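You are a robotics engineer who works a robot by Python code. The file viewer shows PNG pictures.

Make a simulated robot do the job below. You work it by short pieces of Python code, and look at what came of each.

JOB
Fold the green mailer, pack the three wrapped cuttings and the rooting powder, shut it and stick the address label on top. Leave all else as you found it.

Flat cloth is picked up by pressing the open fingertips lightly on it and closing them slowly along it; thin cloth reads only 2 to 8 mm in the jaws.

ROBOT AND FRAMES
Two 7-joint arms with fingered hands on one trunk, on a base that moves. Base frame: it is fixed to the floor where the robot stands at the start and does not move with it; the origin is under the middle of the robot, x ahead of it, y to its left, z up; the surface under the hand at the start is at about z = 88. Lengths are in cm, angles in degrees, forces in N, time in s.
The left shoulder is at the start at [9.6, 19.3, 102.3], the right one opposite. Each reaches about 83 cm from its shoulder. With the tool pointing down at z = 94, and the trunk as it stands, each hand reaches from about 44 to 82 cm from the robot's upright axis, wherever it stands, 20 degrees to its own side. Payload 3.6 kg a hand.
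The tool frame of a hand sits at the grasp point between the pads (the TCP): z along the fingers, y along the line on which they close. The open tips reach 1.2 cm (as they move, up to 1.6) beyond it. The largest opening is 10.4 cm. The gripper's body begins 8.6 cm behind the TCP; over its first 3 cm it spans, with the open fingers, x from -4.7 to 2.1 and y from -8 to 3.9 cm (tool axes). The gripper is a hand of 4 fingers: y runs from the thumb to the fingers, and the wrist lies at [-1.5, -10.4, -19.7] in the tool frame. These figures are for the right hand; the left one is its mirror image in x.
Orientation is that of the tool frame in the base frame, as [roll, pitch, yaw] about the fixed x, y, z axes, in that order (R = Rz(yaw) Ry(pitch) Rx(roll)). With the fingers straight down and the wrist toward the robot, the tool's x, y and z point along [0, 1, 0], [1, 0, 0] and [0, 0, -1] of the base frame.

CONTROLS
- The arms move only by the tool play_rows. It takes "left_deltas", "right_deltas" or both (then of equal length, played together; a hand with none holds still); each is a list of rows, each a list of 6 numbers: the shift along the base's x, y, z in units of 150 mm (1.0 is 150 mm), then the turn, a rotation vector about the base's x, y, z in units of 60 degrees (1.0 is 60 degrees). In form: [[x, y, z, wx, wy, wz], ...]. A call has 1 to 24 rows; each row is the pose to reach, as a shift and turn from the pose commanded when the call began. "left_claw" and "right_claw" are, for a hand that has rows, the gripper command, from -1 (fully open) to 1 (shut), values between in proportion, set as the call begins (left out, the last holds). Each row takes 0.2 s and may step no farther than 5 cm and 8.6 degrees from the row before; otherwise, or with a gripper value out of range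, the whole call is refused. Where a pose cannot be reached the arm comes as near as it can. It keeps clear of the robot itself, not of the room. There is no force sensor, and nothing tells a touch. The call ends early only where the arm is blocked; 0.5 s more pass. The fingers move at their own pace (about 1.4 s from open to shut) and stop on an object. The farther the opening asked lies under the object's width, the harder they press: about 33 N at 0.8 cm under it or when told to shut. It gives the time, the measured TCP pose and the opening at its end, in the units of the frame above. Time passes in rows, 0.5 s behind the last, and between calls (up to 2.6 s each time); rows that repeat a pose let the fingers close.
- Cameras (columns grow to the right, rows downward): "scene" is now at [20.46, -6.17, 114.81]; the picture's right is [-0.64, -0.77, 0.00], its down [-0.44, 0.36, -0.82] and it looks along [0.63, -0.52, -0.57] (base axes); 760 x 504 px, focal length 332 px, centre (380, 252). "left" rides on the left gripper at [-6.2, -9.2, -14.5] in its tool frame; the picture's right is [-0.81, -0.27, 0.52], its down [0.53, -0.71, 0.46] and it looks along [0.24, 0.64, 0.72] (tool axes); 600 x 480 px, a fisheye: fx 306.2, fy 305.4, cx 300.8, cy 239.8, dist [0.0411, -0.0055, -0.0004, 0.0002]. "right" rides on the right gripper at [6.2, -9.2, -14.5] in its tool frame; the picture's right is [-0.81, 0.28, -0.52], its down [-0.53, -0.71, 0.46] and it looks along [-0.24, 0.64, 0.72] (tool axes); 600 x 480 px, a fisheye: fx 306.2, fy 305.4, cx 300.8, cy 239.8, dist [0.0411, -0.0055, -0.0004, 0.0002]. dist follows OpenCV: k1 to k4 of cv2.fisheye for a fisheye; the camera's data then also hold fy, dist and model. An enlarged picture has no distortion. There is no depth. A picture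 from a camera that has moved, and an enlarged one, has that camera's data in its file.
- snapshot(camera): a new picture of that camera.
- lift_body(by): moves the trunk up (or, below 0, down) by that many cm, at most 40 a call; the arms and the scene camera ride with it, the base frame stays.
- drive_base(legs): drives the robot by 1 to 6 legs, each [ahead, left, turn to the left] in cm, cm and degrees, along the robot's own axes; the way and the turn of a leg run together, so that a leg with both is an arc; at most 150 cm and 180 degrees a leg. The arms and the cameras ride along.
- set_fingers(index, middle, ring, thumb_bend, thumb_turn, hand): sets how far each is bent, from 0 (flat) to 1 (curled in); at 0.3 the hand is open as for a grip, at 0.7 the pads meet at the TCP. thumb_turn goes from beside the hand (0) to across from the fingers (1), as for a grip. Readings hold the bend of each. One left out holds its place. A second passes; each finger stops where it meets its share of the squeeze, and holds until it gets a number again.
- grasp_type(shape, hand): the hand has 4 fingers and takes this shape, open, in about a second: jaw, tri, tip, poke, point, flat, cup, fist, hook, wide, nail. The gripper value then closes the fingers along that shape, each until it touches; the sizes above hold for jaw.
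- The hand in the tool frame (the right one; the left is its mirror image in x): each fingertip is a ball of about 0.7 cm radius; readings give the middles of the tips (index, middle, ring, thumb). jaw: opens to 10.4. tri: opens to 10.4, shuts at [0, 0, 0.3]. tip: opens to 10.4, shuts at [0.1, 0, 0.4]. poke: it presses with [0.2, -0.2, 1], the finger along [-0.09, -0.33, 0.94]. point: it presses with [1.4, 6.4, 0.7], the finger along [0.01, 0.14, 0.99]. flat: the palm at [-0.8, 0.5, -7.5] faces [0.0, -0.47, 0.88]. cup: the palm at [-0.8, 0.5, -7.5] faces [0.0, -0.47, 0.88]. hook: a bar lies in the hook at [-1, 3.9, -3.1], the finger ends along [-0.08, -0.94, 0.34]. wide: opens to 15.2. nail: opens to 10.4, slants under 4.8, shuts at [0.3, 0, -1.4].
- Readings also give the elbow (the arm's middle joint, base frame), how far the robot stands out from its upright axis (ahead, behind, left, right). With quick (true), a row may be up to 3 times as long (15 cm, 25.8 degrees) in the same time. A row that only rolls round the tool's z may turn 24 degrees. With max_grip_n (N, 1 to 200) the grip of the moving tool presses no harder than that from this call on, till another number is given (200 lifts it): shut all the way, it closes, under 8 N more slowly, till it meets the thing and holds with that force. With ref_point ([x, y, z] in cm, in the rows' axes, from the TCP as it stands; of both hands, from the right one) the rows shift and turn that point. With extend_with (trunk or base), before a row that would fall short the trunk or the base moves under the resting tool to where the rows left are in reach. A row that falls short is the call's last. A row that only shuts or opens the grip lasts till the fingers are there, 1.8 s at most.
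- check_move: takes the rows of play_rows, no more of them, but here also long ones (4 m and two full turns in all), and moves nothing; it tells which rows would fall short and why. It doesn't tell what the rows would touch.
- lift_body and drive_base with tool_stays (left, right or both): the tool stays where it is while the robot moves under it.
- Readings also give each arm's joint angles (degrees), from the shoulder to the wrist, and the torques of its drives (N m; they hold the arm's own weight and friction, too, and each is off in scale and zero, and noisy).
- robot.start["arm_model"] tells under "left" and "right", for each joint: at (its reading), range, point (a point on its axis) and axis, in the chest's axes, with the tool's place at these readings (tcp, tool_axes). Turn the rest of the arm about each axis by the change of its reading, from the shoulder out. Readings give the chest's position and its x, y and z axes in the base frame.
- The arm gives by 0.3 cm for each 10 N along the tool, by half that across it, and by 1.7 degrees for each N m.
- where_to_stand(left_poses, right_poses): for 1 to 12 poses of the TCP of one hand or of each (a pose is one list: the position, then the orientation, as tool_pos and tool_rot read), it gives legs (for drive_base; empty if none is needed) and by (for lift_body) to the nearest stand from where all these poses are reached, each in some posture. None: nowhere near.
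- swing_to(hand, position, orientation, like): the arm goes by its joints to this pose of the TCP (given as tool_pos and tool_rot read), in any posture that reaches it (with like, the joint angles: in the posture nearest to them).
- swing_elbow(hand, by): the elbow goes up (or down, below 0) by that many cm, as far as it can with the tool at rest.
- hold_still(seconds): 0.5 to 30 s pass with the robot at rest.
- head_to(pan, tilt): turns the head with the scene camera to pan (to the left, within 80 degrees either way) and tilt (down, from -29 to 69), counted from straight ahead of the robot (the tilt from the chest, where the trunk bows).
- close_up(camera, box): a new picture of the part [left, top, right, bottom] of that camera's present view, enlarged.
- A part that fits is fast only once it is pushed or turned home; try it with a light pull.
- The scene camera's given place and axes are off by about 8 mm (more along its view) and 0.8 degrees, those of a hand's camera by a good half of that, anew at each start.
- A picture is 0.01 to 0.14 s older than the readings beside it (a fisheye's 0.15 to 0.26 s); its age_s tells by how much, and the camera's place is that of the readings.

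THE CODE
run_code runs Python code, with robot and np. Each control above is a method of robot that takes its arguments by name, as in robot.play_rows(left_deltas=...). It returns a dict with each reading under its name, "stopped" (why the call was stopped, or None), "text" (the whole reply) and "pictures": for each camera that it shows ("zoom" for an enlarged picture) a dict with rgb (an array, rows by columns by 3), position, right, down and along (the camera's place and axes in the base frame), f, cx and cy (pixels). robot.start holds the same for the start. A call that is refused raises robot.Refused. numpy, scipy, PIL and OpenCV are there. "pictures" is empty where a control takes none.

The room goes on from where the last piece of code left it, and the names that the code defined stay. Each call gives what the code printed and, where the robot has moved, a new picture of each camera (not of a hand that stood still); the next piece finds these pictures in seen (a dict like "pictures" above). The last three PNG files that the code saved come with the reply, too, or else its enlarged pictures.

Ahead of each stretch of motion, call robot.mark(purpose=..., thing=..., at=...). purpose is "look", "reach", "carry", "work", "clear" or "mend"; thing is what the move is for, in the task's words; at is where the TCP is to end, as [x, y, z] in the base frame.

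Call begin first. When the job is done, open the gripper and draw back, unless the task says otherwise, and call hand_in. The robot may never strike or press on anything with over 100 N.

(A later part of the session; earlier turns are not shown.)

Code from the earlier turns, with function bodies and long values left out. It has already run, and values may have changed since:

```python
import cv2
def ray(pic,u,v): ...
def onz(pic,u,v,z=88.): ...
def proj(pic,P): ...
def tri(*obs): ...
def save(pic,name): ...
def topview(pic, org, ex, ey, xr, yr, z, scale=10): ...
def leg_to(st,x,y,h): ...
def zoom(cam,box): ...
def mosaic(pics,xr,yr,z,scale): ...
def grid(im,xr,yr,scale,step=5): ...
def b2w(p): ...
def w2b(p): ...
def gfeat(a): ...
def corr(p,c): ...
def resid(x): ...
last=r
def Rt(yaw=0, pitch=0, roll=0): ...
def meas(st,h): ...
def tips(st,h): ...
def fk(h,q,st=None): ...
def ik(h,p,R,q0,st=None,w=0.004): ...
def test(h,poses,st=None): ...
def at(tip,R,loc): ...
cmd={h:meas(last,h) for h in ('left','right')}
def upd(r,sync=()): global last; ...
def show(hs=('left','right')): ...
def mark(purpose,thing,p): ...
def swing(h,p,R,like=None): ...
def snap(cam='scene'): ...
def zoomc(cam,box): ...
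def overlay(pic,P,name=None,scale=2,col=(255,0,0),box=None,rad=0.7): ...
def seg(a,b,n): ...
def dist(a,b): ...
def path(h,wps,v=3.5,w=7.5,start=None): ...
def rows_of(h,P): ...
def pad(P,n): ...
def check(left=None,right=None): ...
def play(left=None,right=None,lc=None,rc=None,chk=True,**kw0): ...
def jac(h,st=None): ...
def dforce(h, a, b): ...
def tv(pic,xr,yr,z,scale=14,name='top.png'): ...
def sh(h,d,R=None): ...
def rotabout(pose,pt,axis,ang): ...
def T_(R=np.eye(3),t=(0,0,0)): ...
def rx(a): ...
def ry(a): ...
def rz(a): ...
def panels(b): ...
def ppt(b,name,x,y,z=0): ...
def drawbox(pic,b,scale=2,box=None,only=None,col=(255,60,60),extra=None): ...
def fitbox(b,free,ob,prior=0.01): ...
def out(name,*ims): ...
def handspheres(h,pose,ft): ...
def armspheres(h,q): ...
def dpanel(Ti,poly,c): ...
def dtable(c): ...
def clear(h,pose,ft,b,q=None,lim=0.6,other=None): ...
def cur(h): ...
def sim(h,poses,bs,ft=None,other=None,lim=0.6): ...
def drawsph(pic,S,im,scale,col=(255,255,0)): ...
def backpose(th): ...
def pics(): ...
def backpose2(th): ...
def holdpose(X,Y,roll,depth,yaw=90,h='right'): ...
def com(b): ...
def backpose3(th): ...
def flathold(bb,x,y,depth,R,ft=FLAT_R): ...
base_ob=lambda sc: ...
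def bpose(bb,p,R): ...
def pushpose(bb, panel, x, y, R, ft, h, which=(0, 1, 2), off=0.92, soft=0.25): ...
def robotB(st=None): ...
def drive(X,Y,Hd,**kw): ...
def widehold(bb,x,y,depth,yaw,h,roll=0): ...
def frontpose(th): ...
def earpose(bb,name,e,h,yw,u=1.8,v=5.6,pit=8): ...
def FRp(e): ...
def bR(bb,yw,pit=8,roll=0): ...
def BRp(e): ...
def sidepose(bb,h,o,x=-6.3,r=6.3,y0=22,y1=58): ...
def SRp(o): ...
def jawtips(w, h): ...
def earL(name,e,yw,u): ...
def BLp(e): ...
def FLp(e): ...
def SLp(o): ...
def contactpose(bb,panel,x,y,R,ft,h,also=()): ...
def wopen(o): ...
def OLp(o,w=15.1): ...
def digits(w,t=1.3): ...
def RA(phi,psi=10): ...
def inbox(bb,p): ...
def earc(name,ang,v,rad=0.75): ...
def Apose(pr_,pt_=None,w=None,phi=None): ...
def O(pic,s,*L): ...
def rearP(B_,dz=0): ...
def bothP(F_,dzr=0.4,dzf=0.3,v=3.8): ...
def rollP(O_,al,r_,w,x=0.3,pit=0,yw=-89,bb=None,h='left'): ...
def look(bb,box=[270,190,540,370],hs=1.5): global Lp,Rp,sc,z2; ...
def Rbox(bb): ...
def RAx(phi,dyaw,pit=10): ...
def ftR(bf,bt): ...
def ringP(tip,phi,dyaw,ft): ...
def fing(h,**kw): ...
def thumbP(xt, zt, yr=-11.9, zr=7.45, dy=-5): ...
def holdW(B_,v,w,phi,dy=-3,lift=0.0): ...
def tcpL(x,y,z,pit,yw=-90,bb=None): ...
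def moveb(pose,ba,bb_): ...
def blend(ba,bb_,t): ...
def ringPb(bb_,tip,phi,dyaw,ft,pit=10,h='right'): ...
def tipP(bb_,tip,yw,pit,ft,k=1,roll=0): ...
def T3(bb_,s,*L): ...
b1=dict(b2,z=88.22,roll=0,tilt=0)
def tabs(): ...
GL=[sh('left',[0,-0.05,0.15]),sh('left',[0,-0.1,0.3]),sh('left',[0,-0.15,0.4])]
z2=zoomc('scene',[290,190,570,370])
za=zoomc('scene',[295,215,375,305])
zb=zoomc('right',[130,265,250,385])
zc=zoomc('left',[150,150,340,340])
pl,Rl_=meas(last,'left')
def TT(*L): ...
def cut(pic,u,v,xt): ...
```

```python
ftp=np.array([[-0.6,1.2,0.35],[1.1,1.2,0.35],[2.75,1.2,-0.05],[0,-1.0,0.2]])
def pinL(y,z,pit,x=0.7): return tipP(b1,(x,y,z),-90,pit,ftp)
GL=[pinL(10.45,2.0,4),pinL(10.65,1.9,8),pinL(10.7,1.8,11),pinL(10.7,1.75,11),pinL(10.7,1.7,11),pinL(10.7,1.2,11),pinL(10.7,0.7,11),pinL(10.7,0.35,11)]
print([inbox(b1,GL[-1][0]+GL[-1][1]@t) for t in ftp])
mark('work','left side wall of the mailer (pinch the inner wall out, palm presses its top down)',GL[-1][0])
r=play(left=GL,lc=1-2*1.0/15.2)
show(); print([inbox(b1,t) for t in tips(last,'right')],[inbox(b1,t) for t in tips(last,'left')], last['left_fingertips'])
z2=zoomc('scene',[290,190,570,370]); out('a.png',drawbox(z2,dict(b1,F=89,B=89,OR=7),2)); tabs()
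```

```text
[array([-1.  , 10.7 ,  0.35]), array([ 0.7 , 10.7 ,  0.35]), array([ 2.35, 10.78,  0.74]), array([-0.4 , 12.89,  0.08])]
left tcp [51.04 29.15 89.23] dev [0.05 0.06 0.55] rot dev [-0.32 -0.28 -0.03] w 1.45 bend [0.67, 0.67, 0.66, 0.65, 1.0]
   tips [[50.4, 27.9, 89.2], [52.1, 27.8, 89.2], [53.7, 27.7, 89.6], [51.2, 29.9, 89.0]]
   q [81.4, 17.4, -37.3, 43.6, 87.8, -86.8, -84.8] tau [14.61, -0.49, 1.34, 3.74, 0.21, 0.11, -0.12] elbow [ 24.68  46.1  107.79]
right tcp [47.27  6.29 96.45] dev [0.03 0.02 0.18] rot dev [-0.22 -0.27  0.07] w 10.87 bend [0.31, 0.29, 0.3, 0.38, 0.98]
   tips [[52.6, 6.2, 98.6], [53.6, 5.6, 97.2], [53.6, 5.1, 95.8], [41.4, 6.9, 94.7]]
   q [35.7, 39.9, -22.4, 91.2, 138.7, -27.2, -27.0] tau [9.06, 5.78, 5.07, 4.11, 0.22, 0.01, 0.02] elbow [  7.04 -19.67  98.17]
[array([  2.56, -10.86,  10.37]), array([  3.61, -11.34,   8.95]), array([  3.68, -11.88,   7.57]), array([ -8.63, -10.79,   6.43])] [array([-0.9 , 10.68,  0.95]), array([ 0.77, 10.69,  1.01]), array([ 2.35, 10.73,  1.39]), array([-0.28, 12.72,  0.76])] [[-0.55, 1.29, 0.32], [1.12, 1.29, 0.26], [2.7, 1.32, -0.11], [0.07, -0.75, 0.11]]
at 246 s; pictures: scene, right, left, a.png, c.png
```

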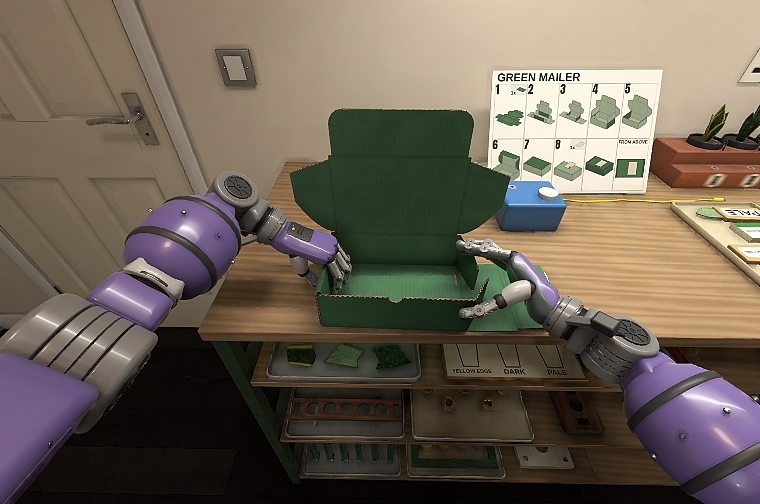

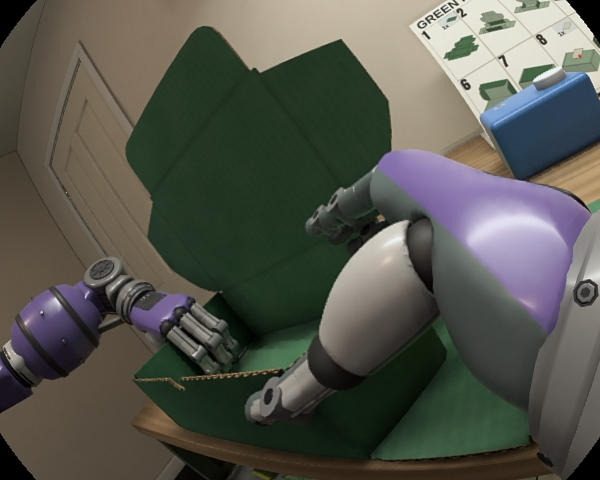

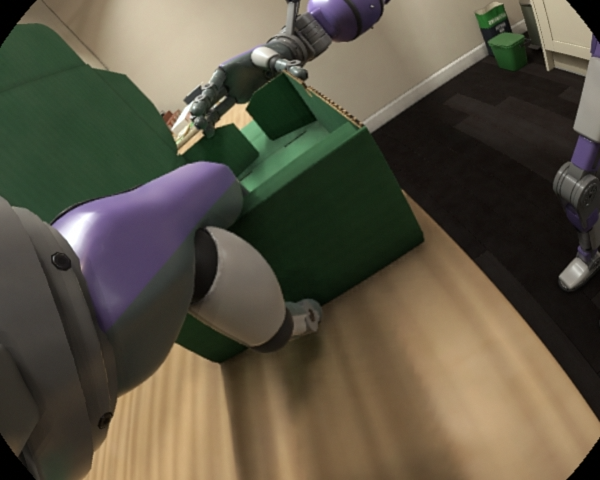

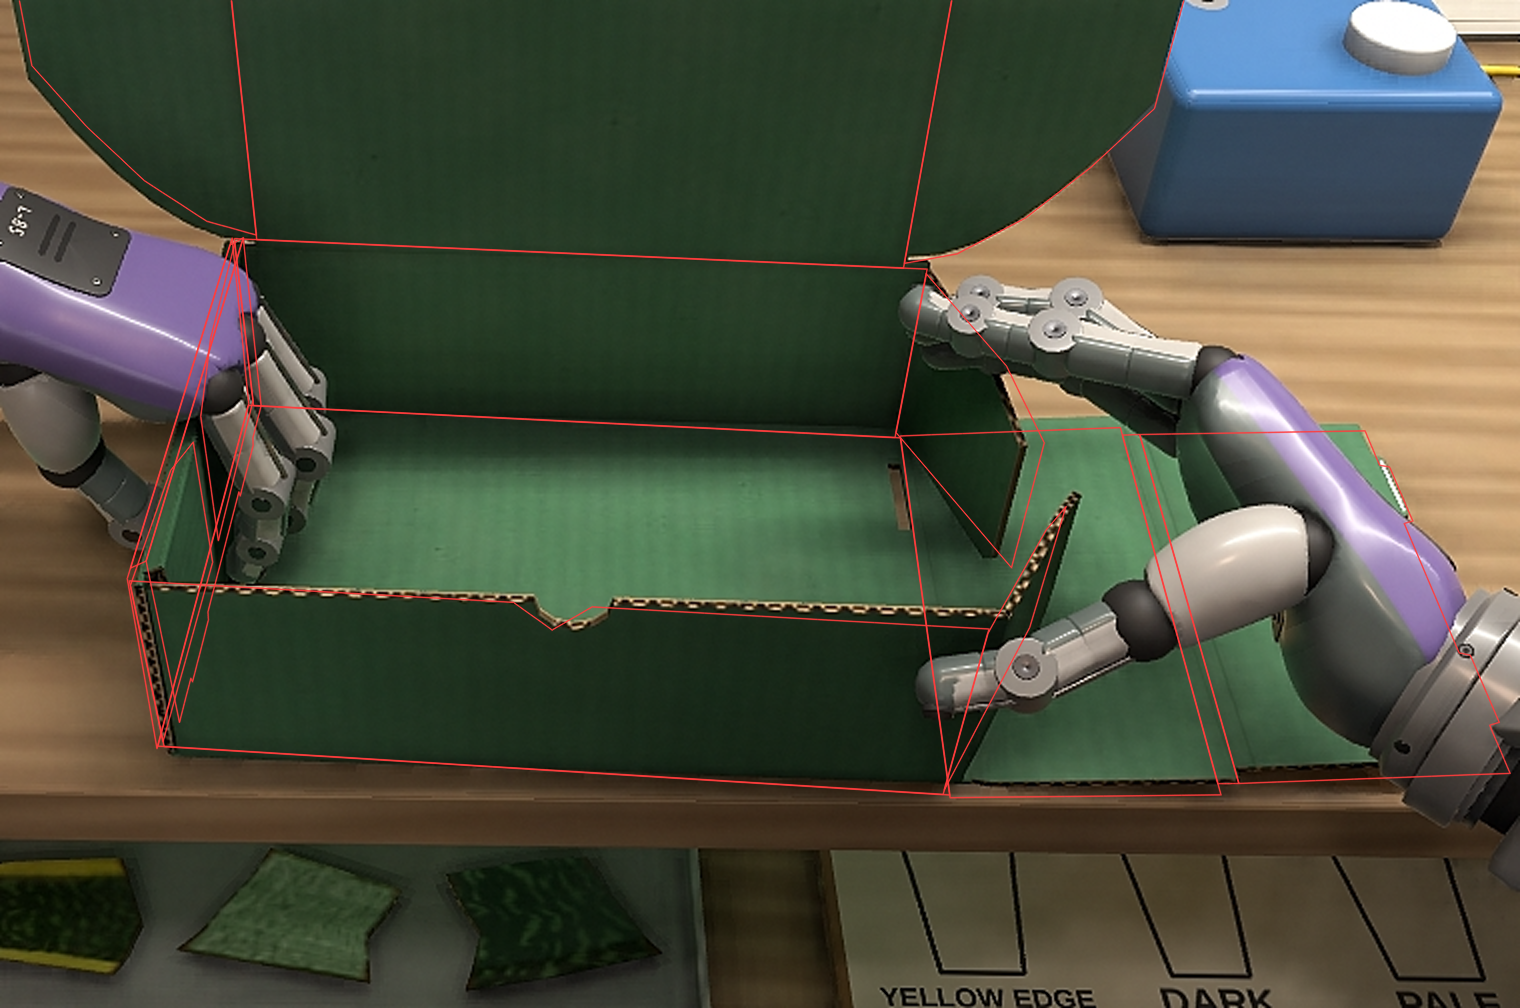

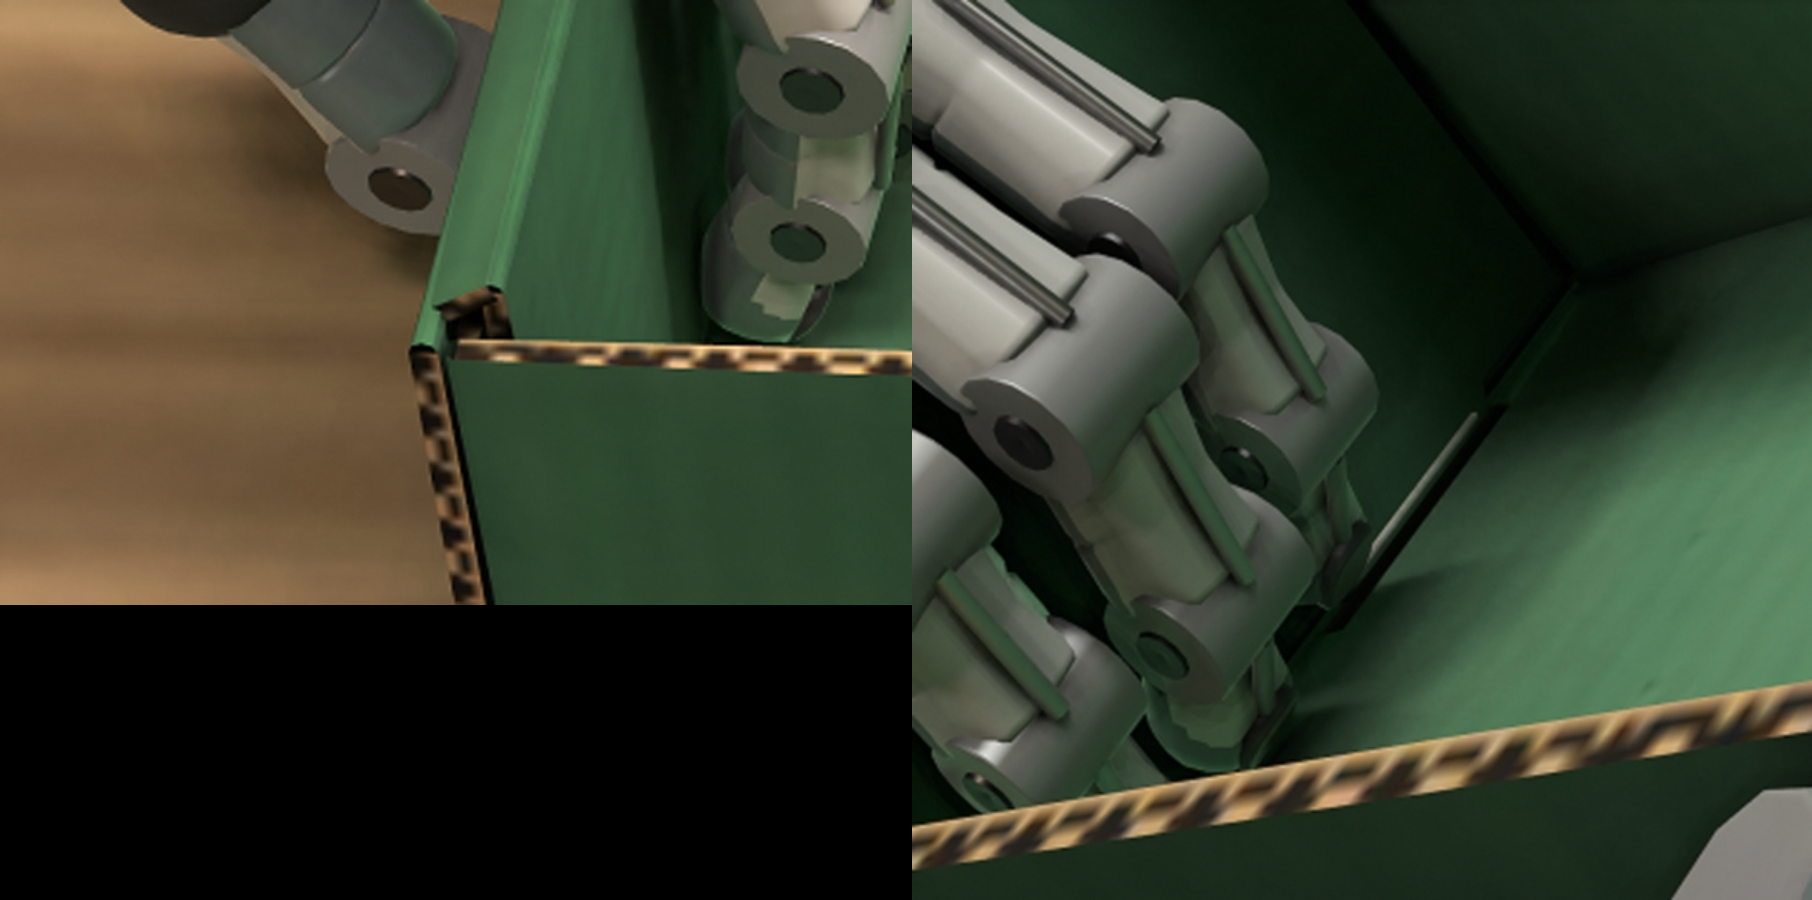

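```python
za=zoomc('scene',[295,230,365,305]); zc=zoomc('left',[190,150,300,260]); zb=zoomc('right',[130,285,250,385])
out('a.png',cv2.resize(za['rgb'],None,fx=2,fy=2))
out('b.png',cv2.resize(zb['rgb'],None,fx=1.5,fy=1.5),cv2.resize(zc['rgb'],None,fx=1.5,fy=1.5))
pl,Rl_=meas(last,'left')
print((ppt(b1,'base',0,11.45,8.2)-pl)@Rl_)
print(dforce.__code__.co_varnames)
```

```text
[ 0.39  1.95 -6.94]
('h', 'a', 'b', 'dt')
at 246 s; pictures: a.png, b.png
```

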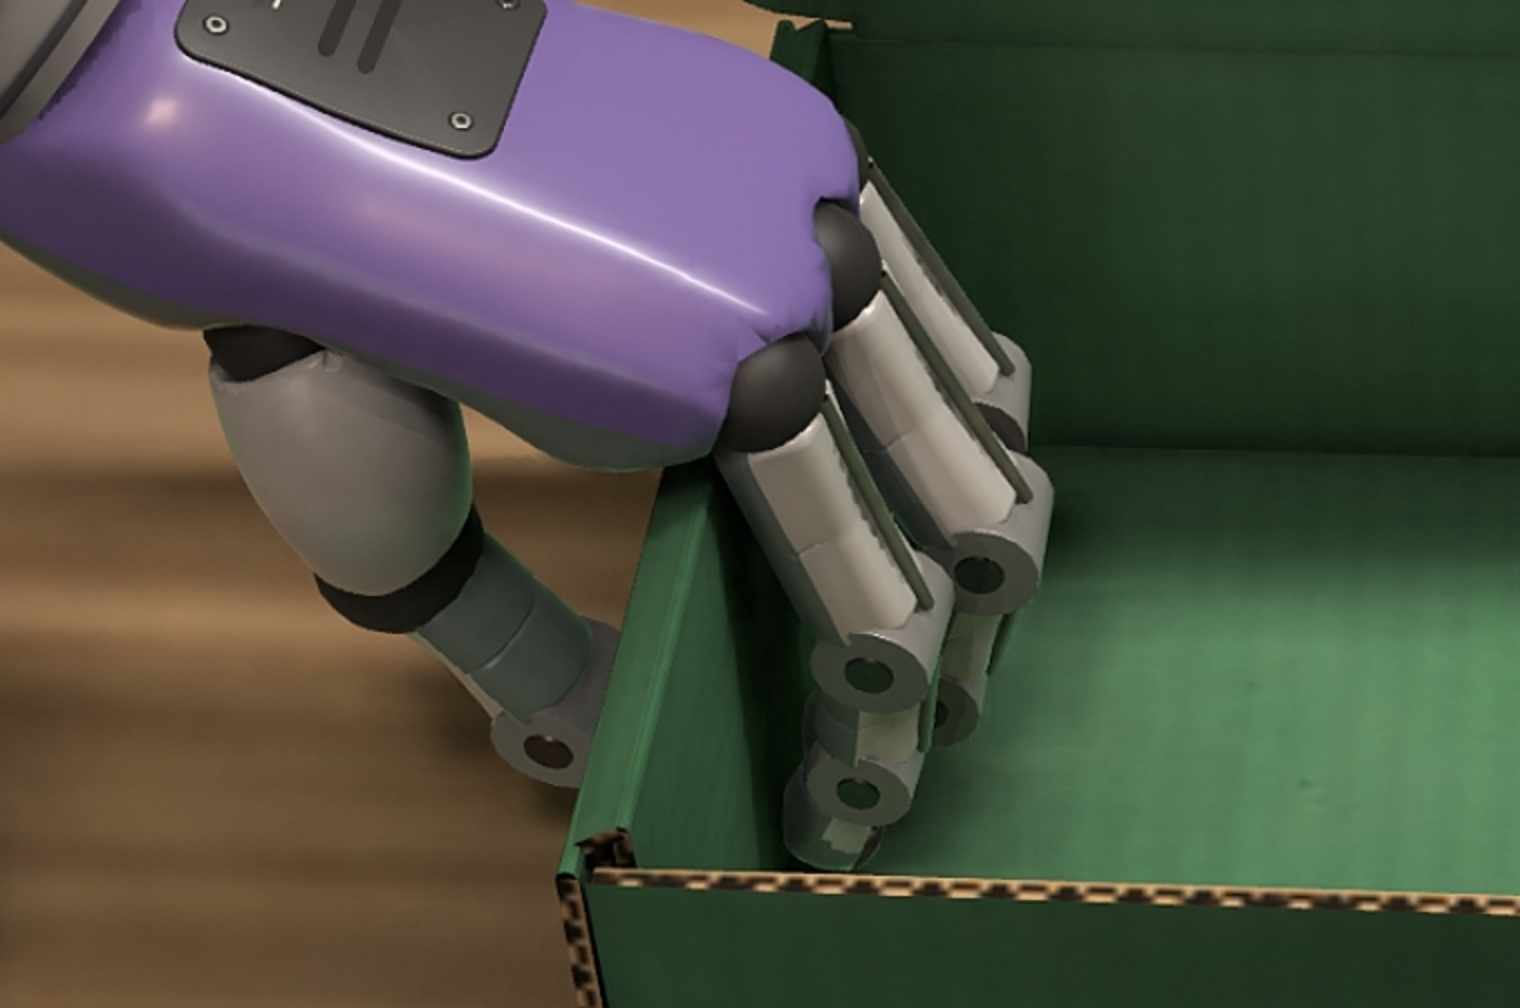

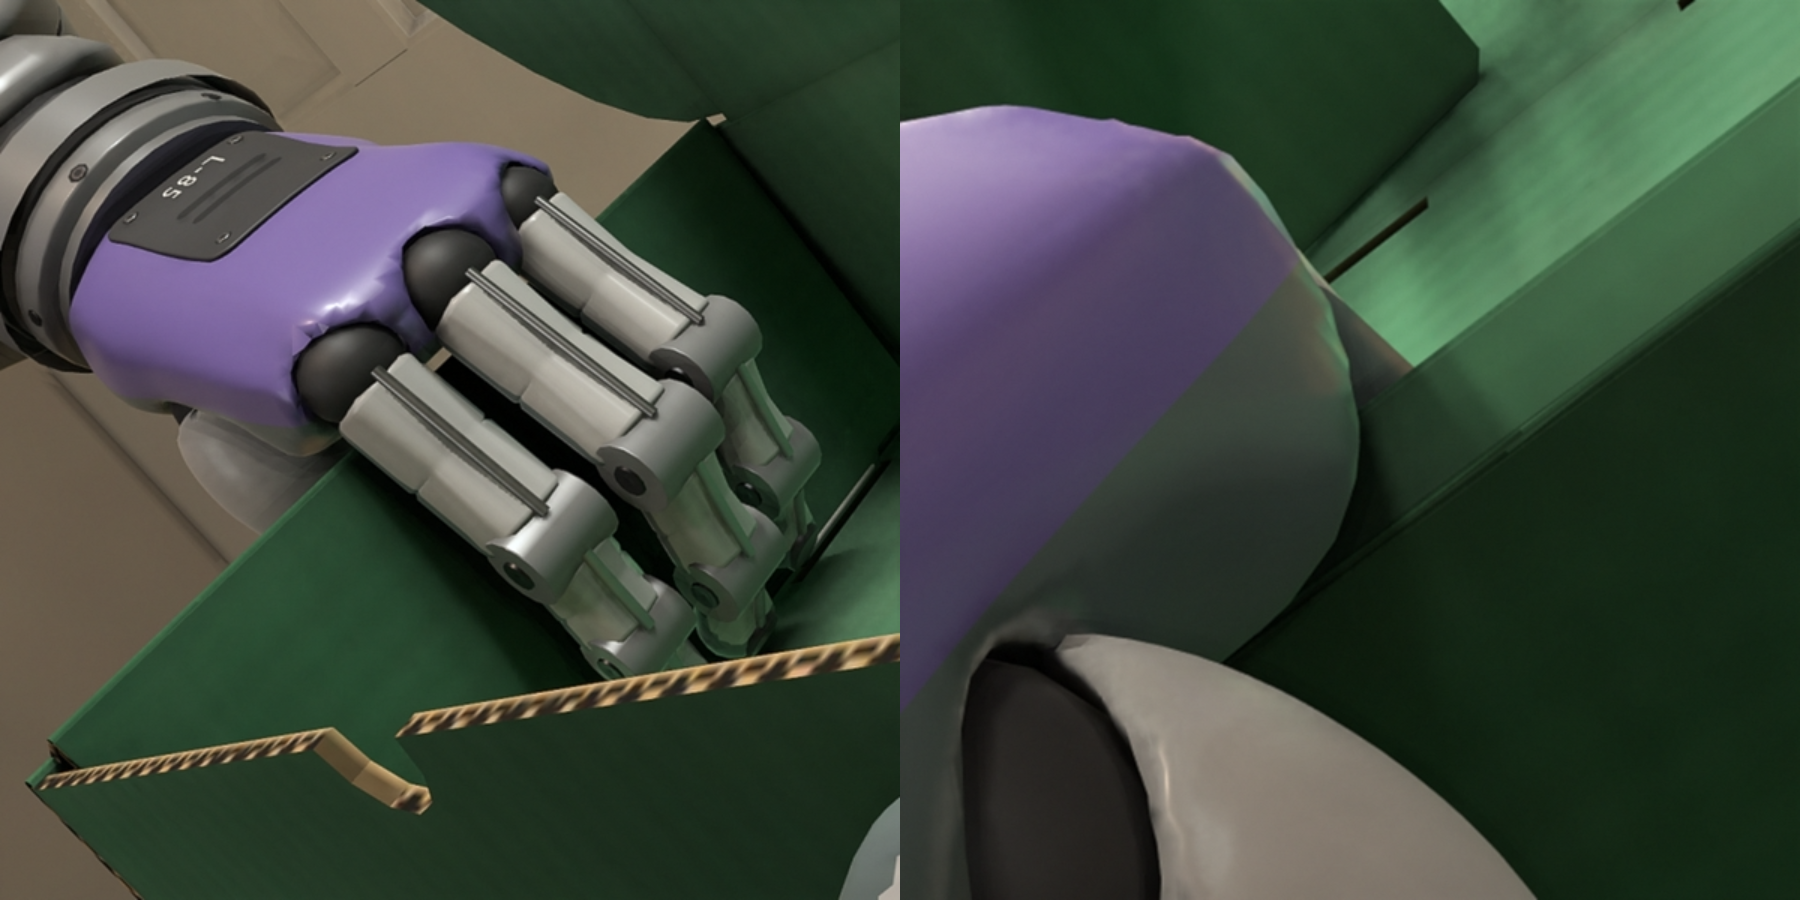

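```python
import inspect
show()
look(b1)
tabs()
```

```text
left tcp [51.04 29.15 89.23] dev [0.05 0.06 0.55] rot dev [-0.32 -0.28 -0.03] w 1.45 bend [0.67, 0.67, 0.66, 0.65, 1.0]
   tips [[50.4, 27.9, 89.2], [52.1, 27.8, 89.2], [53.7, 27.7, 89.6], [51.2, 29.9, 89.0]]
   q [81.4, 17.4, -37.3, 43.6, 87.8, -86.8, -84.8] tau [14.61, -0.49, 1.34, 3.74, 0.21, 0.11, -0.12] elbow [ 24.68  46.1  107.79]
right tcp [47.27  6.29 96.45] dev [0.03 0.02 0.18] rot dev [-0.22 -0.27  0.07] w 10.87 bend [0.31, 0.29, 0.3, 0.38, 0.98]
   tips [[52.6, 6.2, 98.6], [53.6, 5.6, 97.2], [53.6, 5.1, 95.8], [41.4, 6.9, 94.7]]
   q [35.7, 39.9, -22.4, 91.2, 138.7, -27.2, -27.0] tau [9.06, 5.78, 5.07, 4.11, 0.22, 0.01, 0.02] elbow [  7.04 -19.67  98.17]
at 246 s; pictures: a.png, b.png, c.png
```

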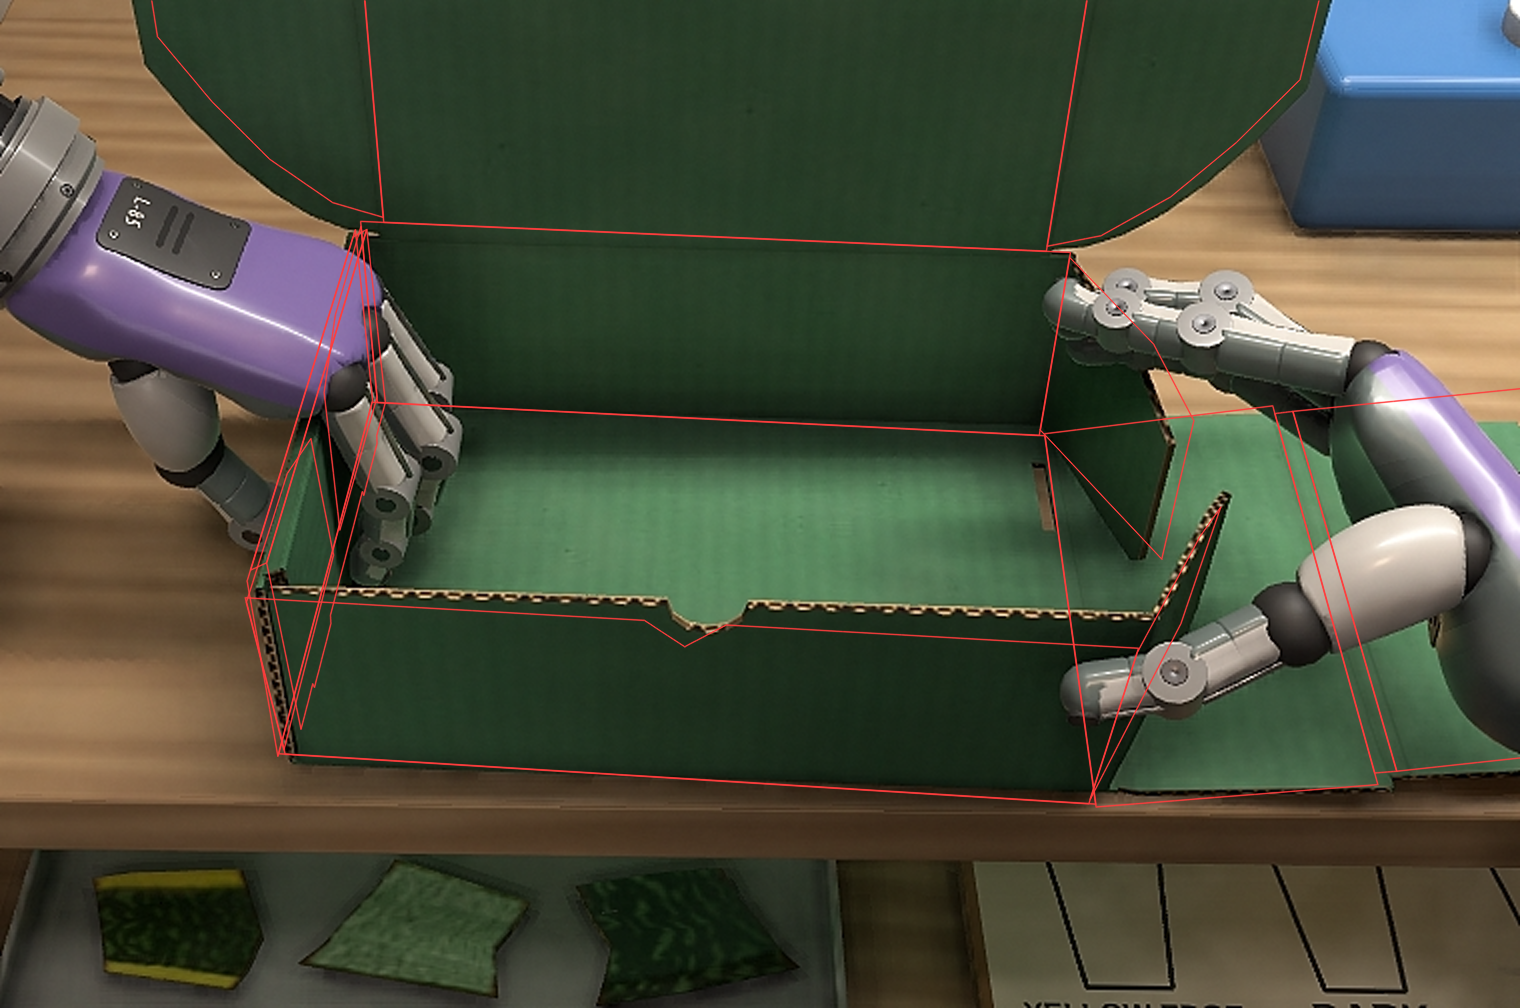

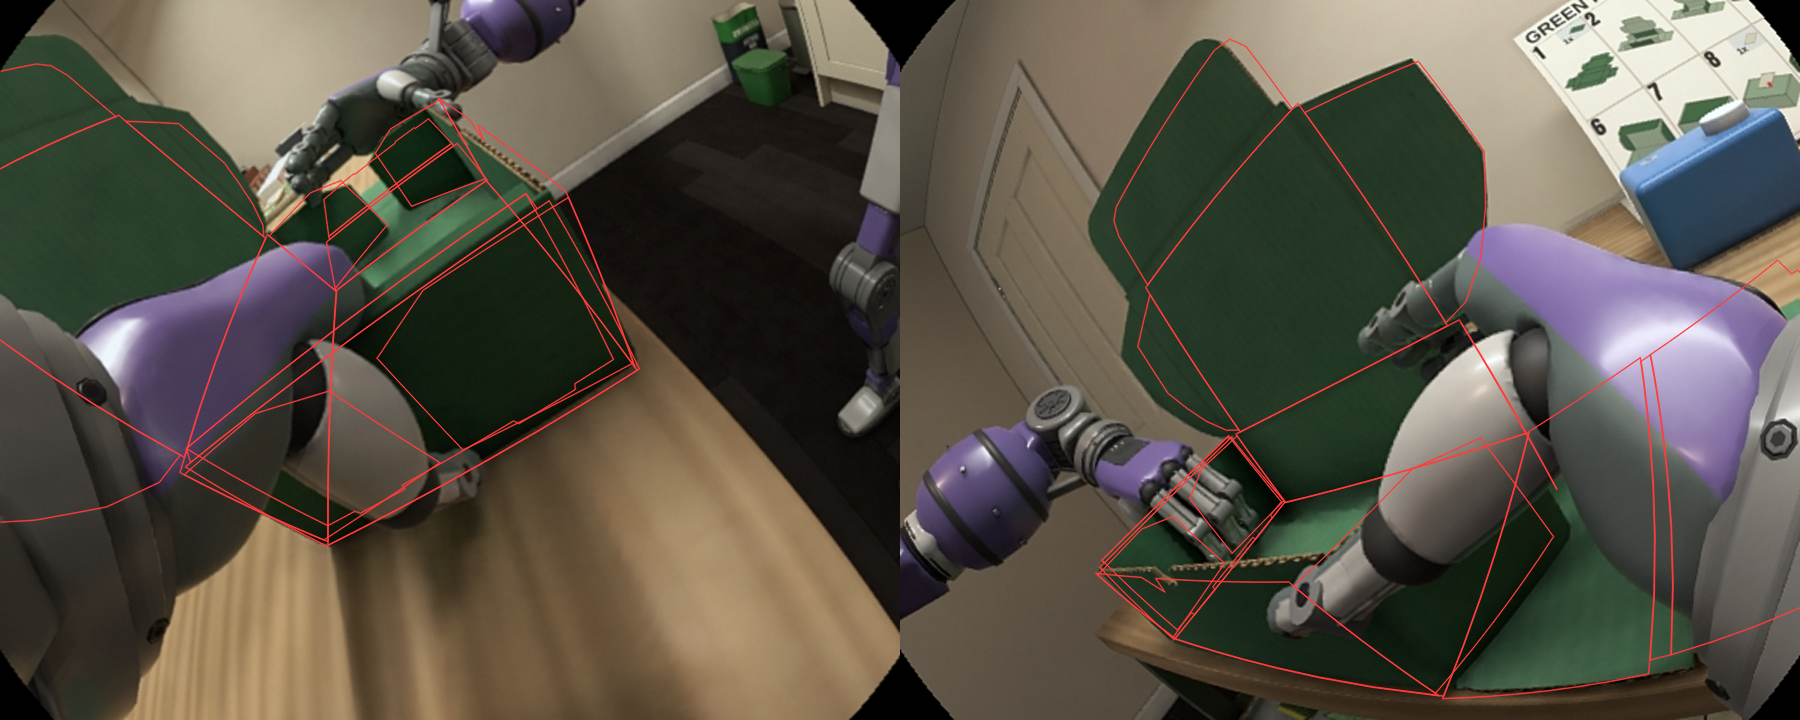

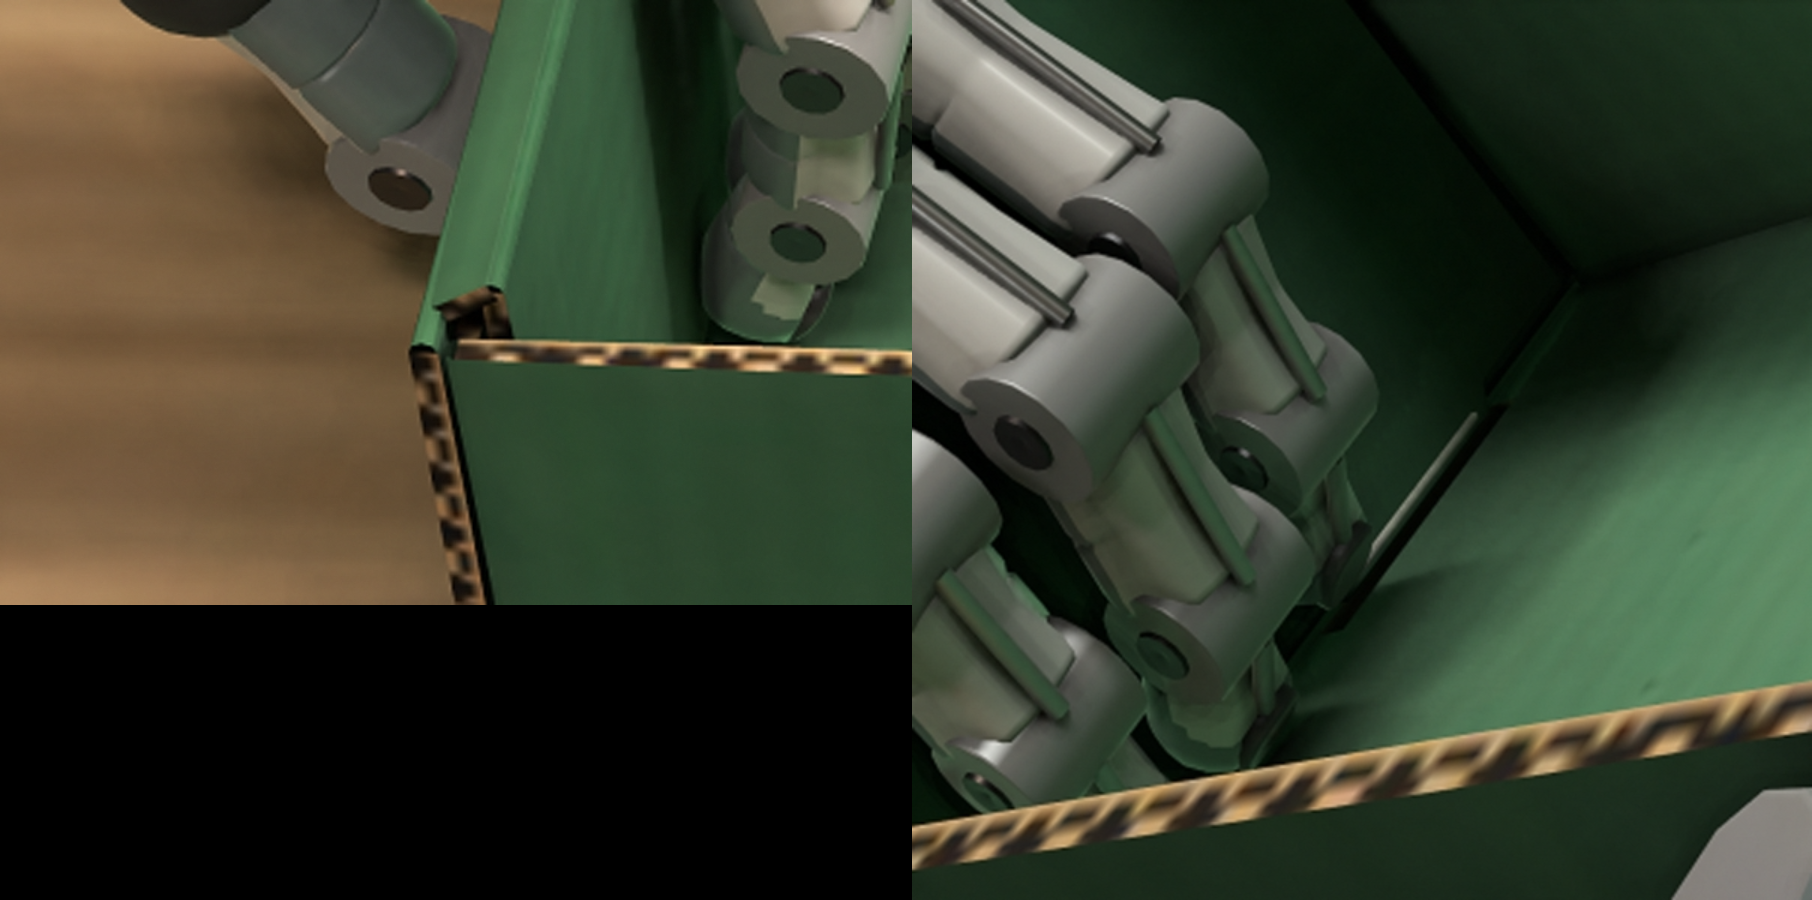

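```python
P=pinL(10.7,-0.25,11.5)
mark('work','left inner wall of the mailer: press its tabs into the slots',P[0])
play(left=seg(cmd['left'],P,2)+[P])
show(('left',))
tabs()
```

```text
left tcp [50.99 29.13 89.28] dev [0.   0.03 1.21] rot dev [ 0.08 -0.31 -0.13] w 1.46 bend [0.66, 0.66, 0.66, 0.65, 1.0]
   tips [[50.4, 27.8, 89.2], [52.1, 27.7, 89.3], [53.7, 27.7, 89.5], [51.0, 29.8, 89.0]]
   q [81.9, 17.0, -37.2, 42.0, 87.8, -86.9, -85.8] tau [9.07, 0.27, -0.53, 1.83, -1.03, 0.44, -0.26] elbow [ 24.71  45.71 107.91]
at 247 s; pictures: scene, c.png
```

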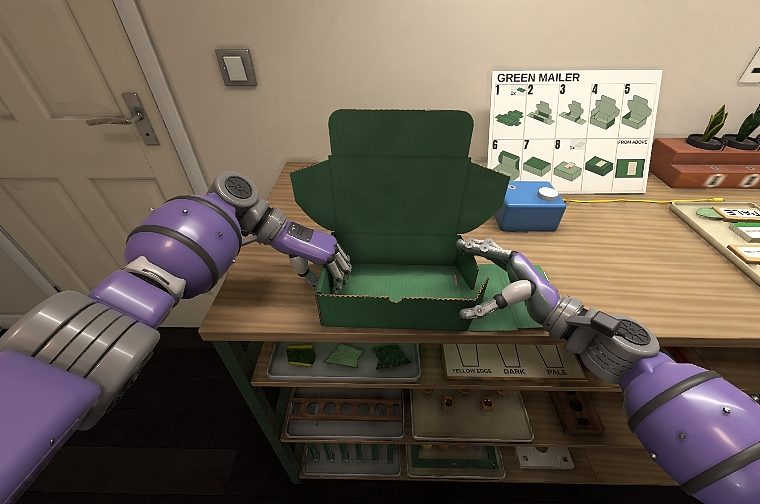

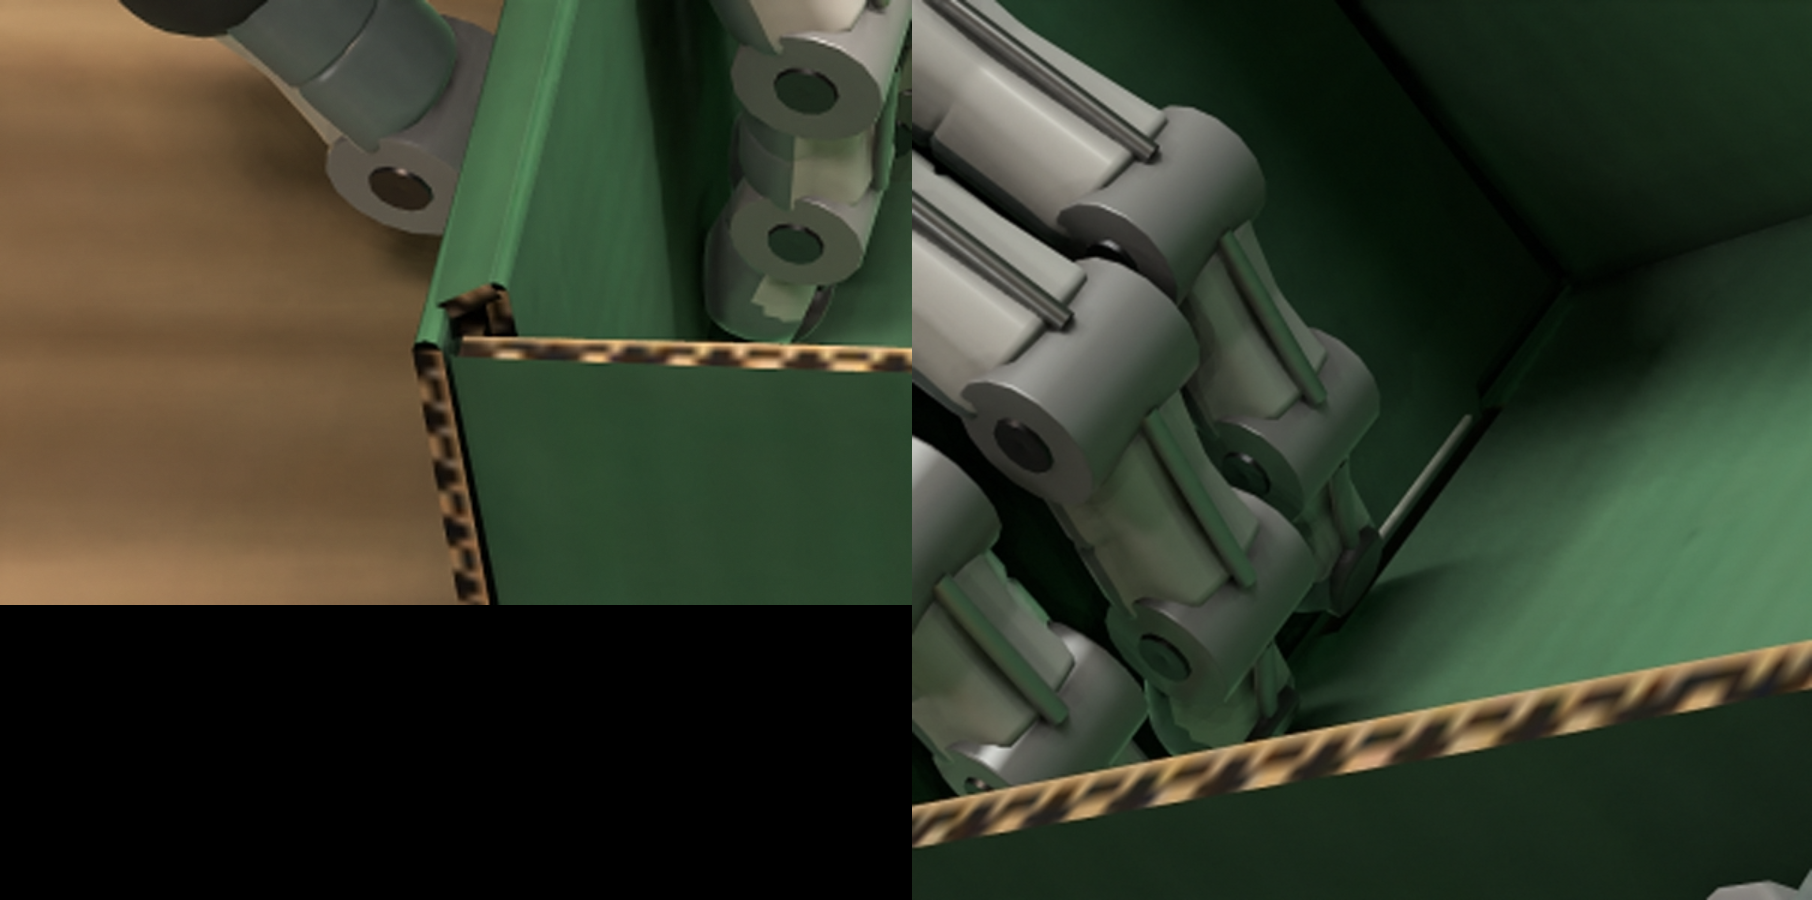

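```python
sc,Lp,Rp=pics()
zA=zoomc('scene',[300,240,390,335])
zB=zoomc('scene',[420,240,510,335])
print(zA['rgb'].shape)
out('a.png',cv2.resize(zA['rgb'],None,fx=2,fy=2),cv2.resize(zB['rgb'],None,fx=2,fy=2))
u,v=np.ravel(proj(Lp,b2w(ppt(b1,'base',-5,12,7.8))))[:2]
zC=zoomc('left',[int(u-70),int(v-60),int(u+70),int(v+60)])
out('b.png',cv2.resize(zC['rgb'],None,fx=2,fy=2))
print(inbox(b1,w2b(Rp['position'])),inbox(b1,w2b(sc['position'])),inbox(b1,w2b(Lp['position'])))
```

```text
(504, 760, 3)
[-13.78 -22.95  13.59] [-41.68  -1.02  45.94] [-6.27 23.56 13.59]
at 247 s; pictures: b.png
```

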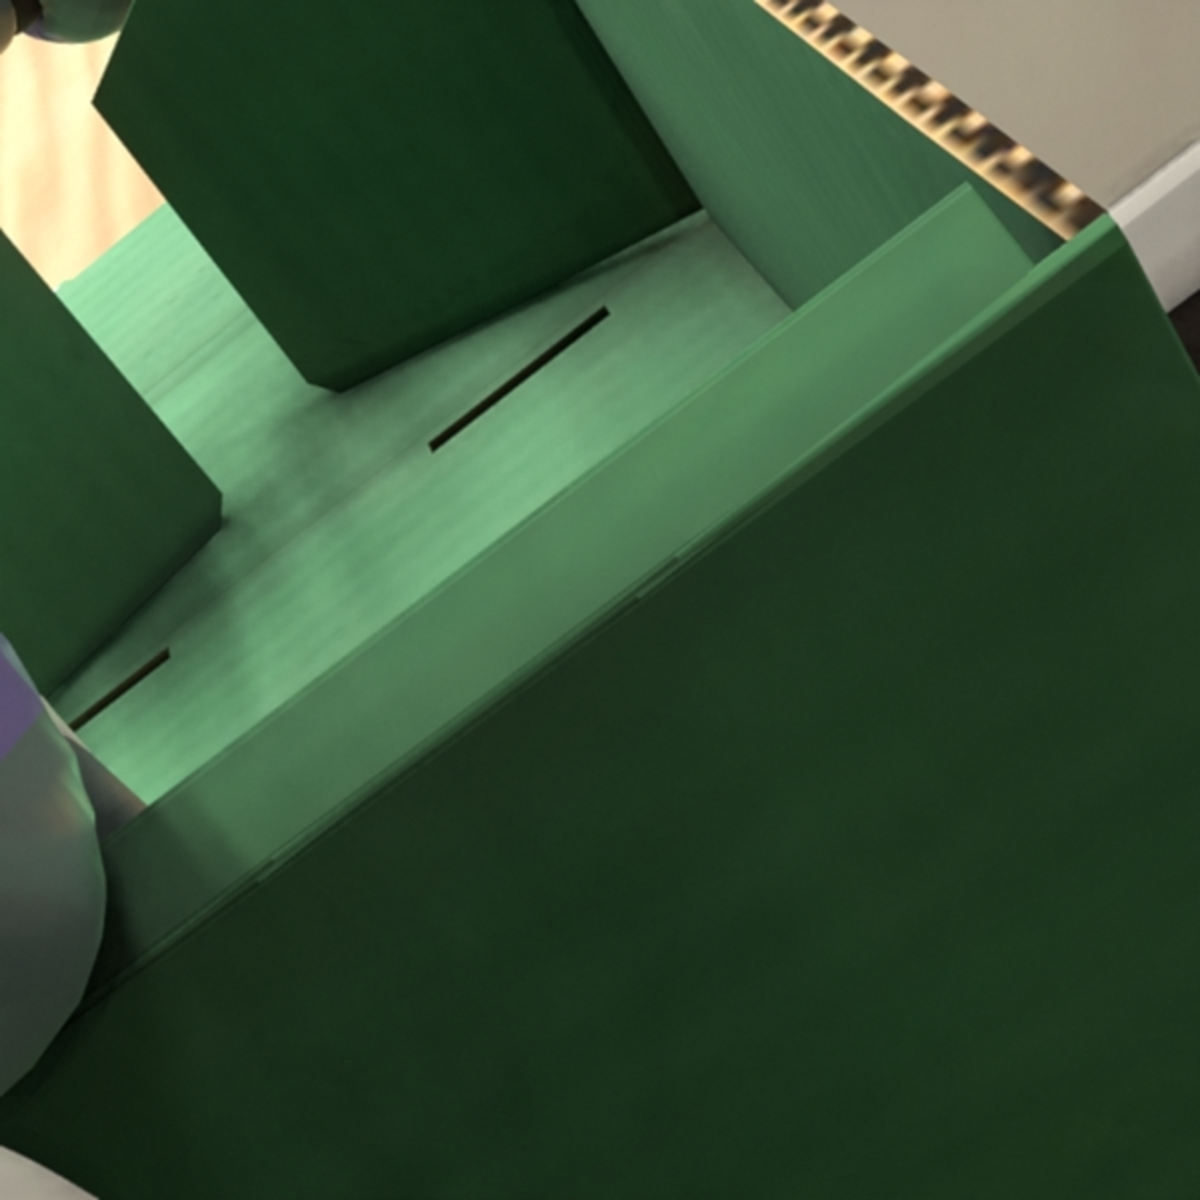

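```python
zA=zoomc('scene',[295,250,415,335])
zB=zoomc('scene',[400,240,520,335])
out('a.png',cv2.resize(zA['rgb'],None,fx=2,fy=2))
out('b.png',cv2.resize(zB['rgb'],None,fx=2,fy=2))
u,v=np.ravel(proj(Rp,b2w(ppt(b1,'base',4.2,11.6,4))))[:2]
zD=zoomc('right',[int(u-60),int(v-60),int(u+60),int(v+60)])
out('c.png',cv2.resize(zD['rgb'],None,fx=2,fy=2))
```

```text
at 247 s; pictures: a.png, b.png, c.png
```

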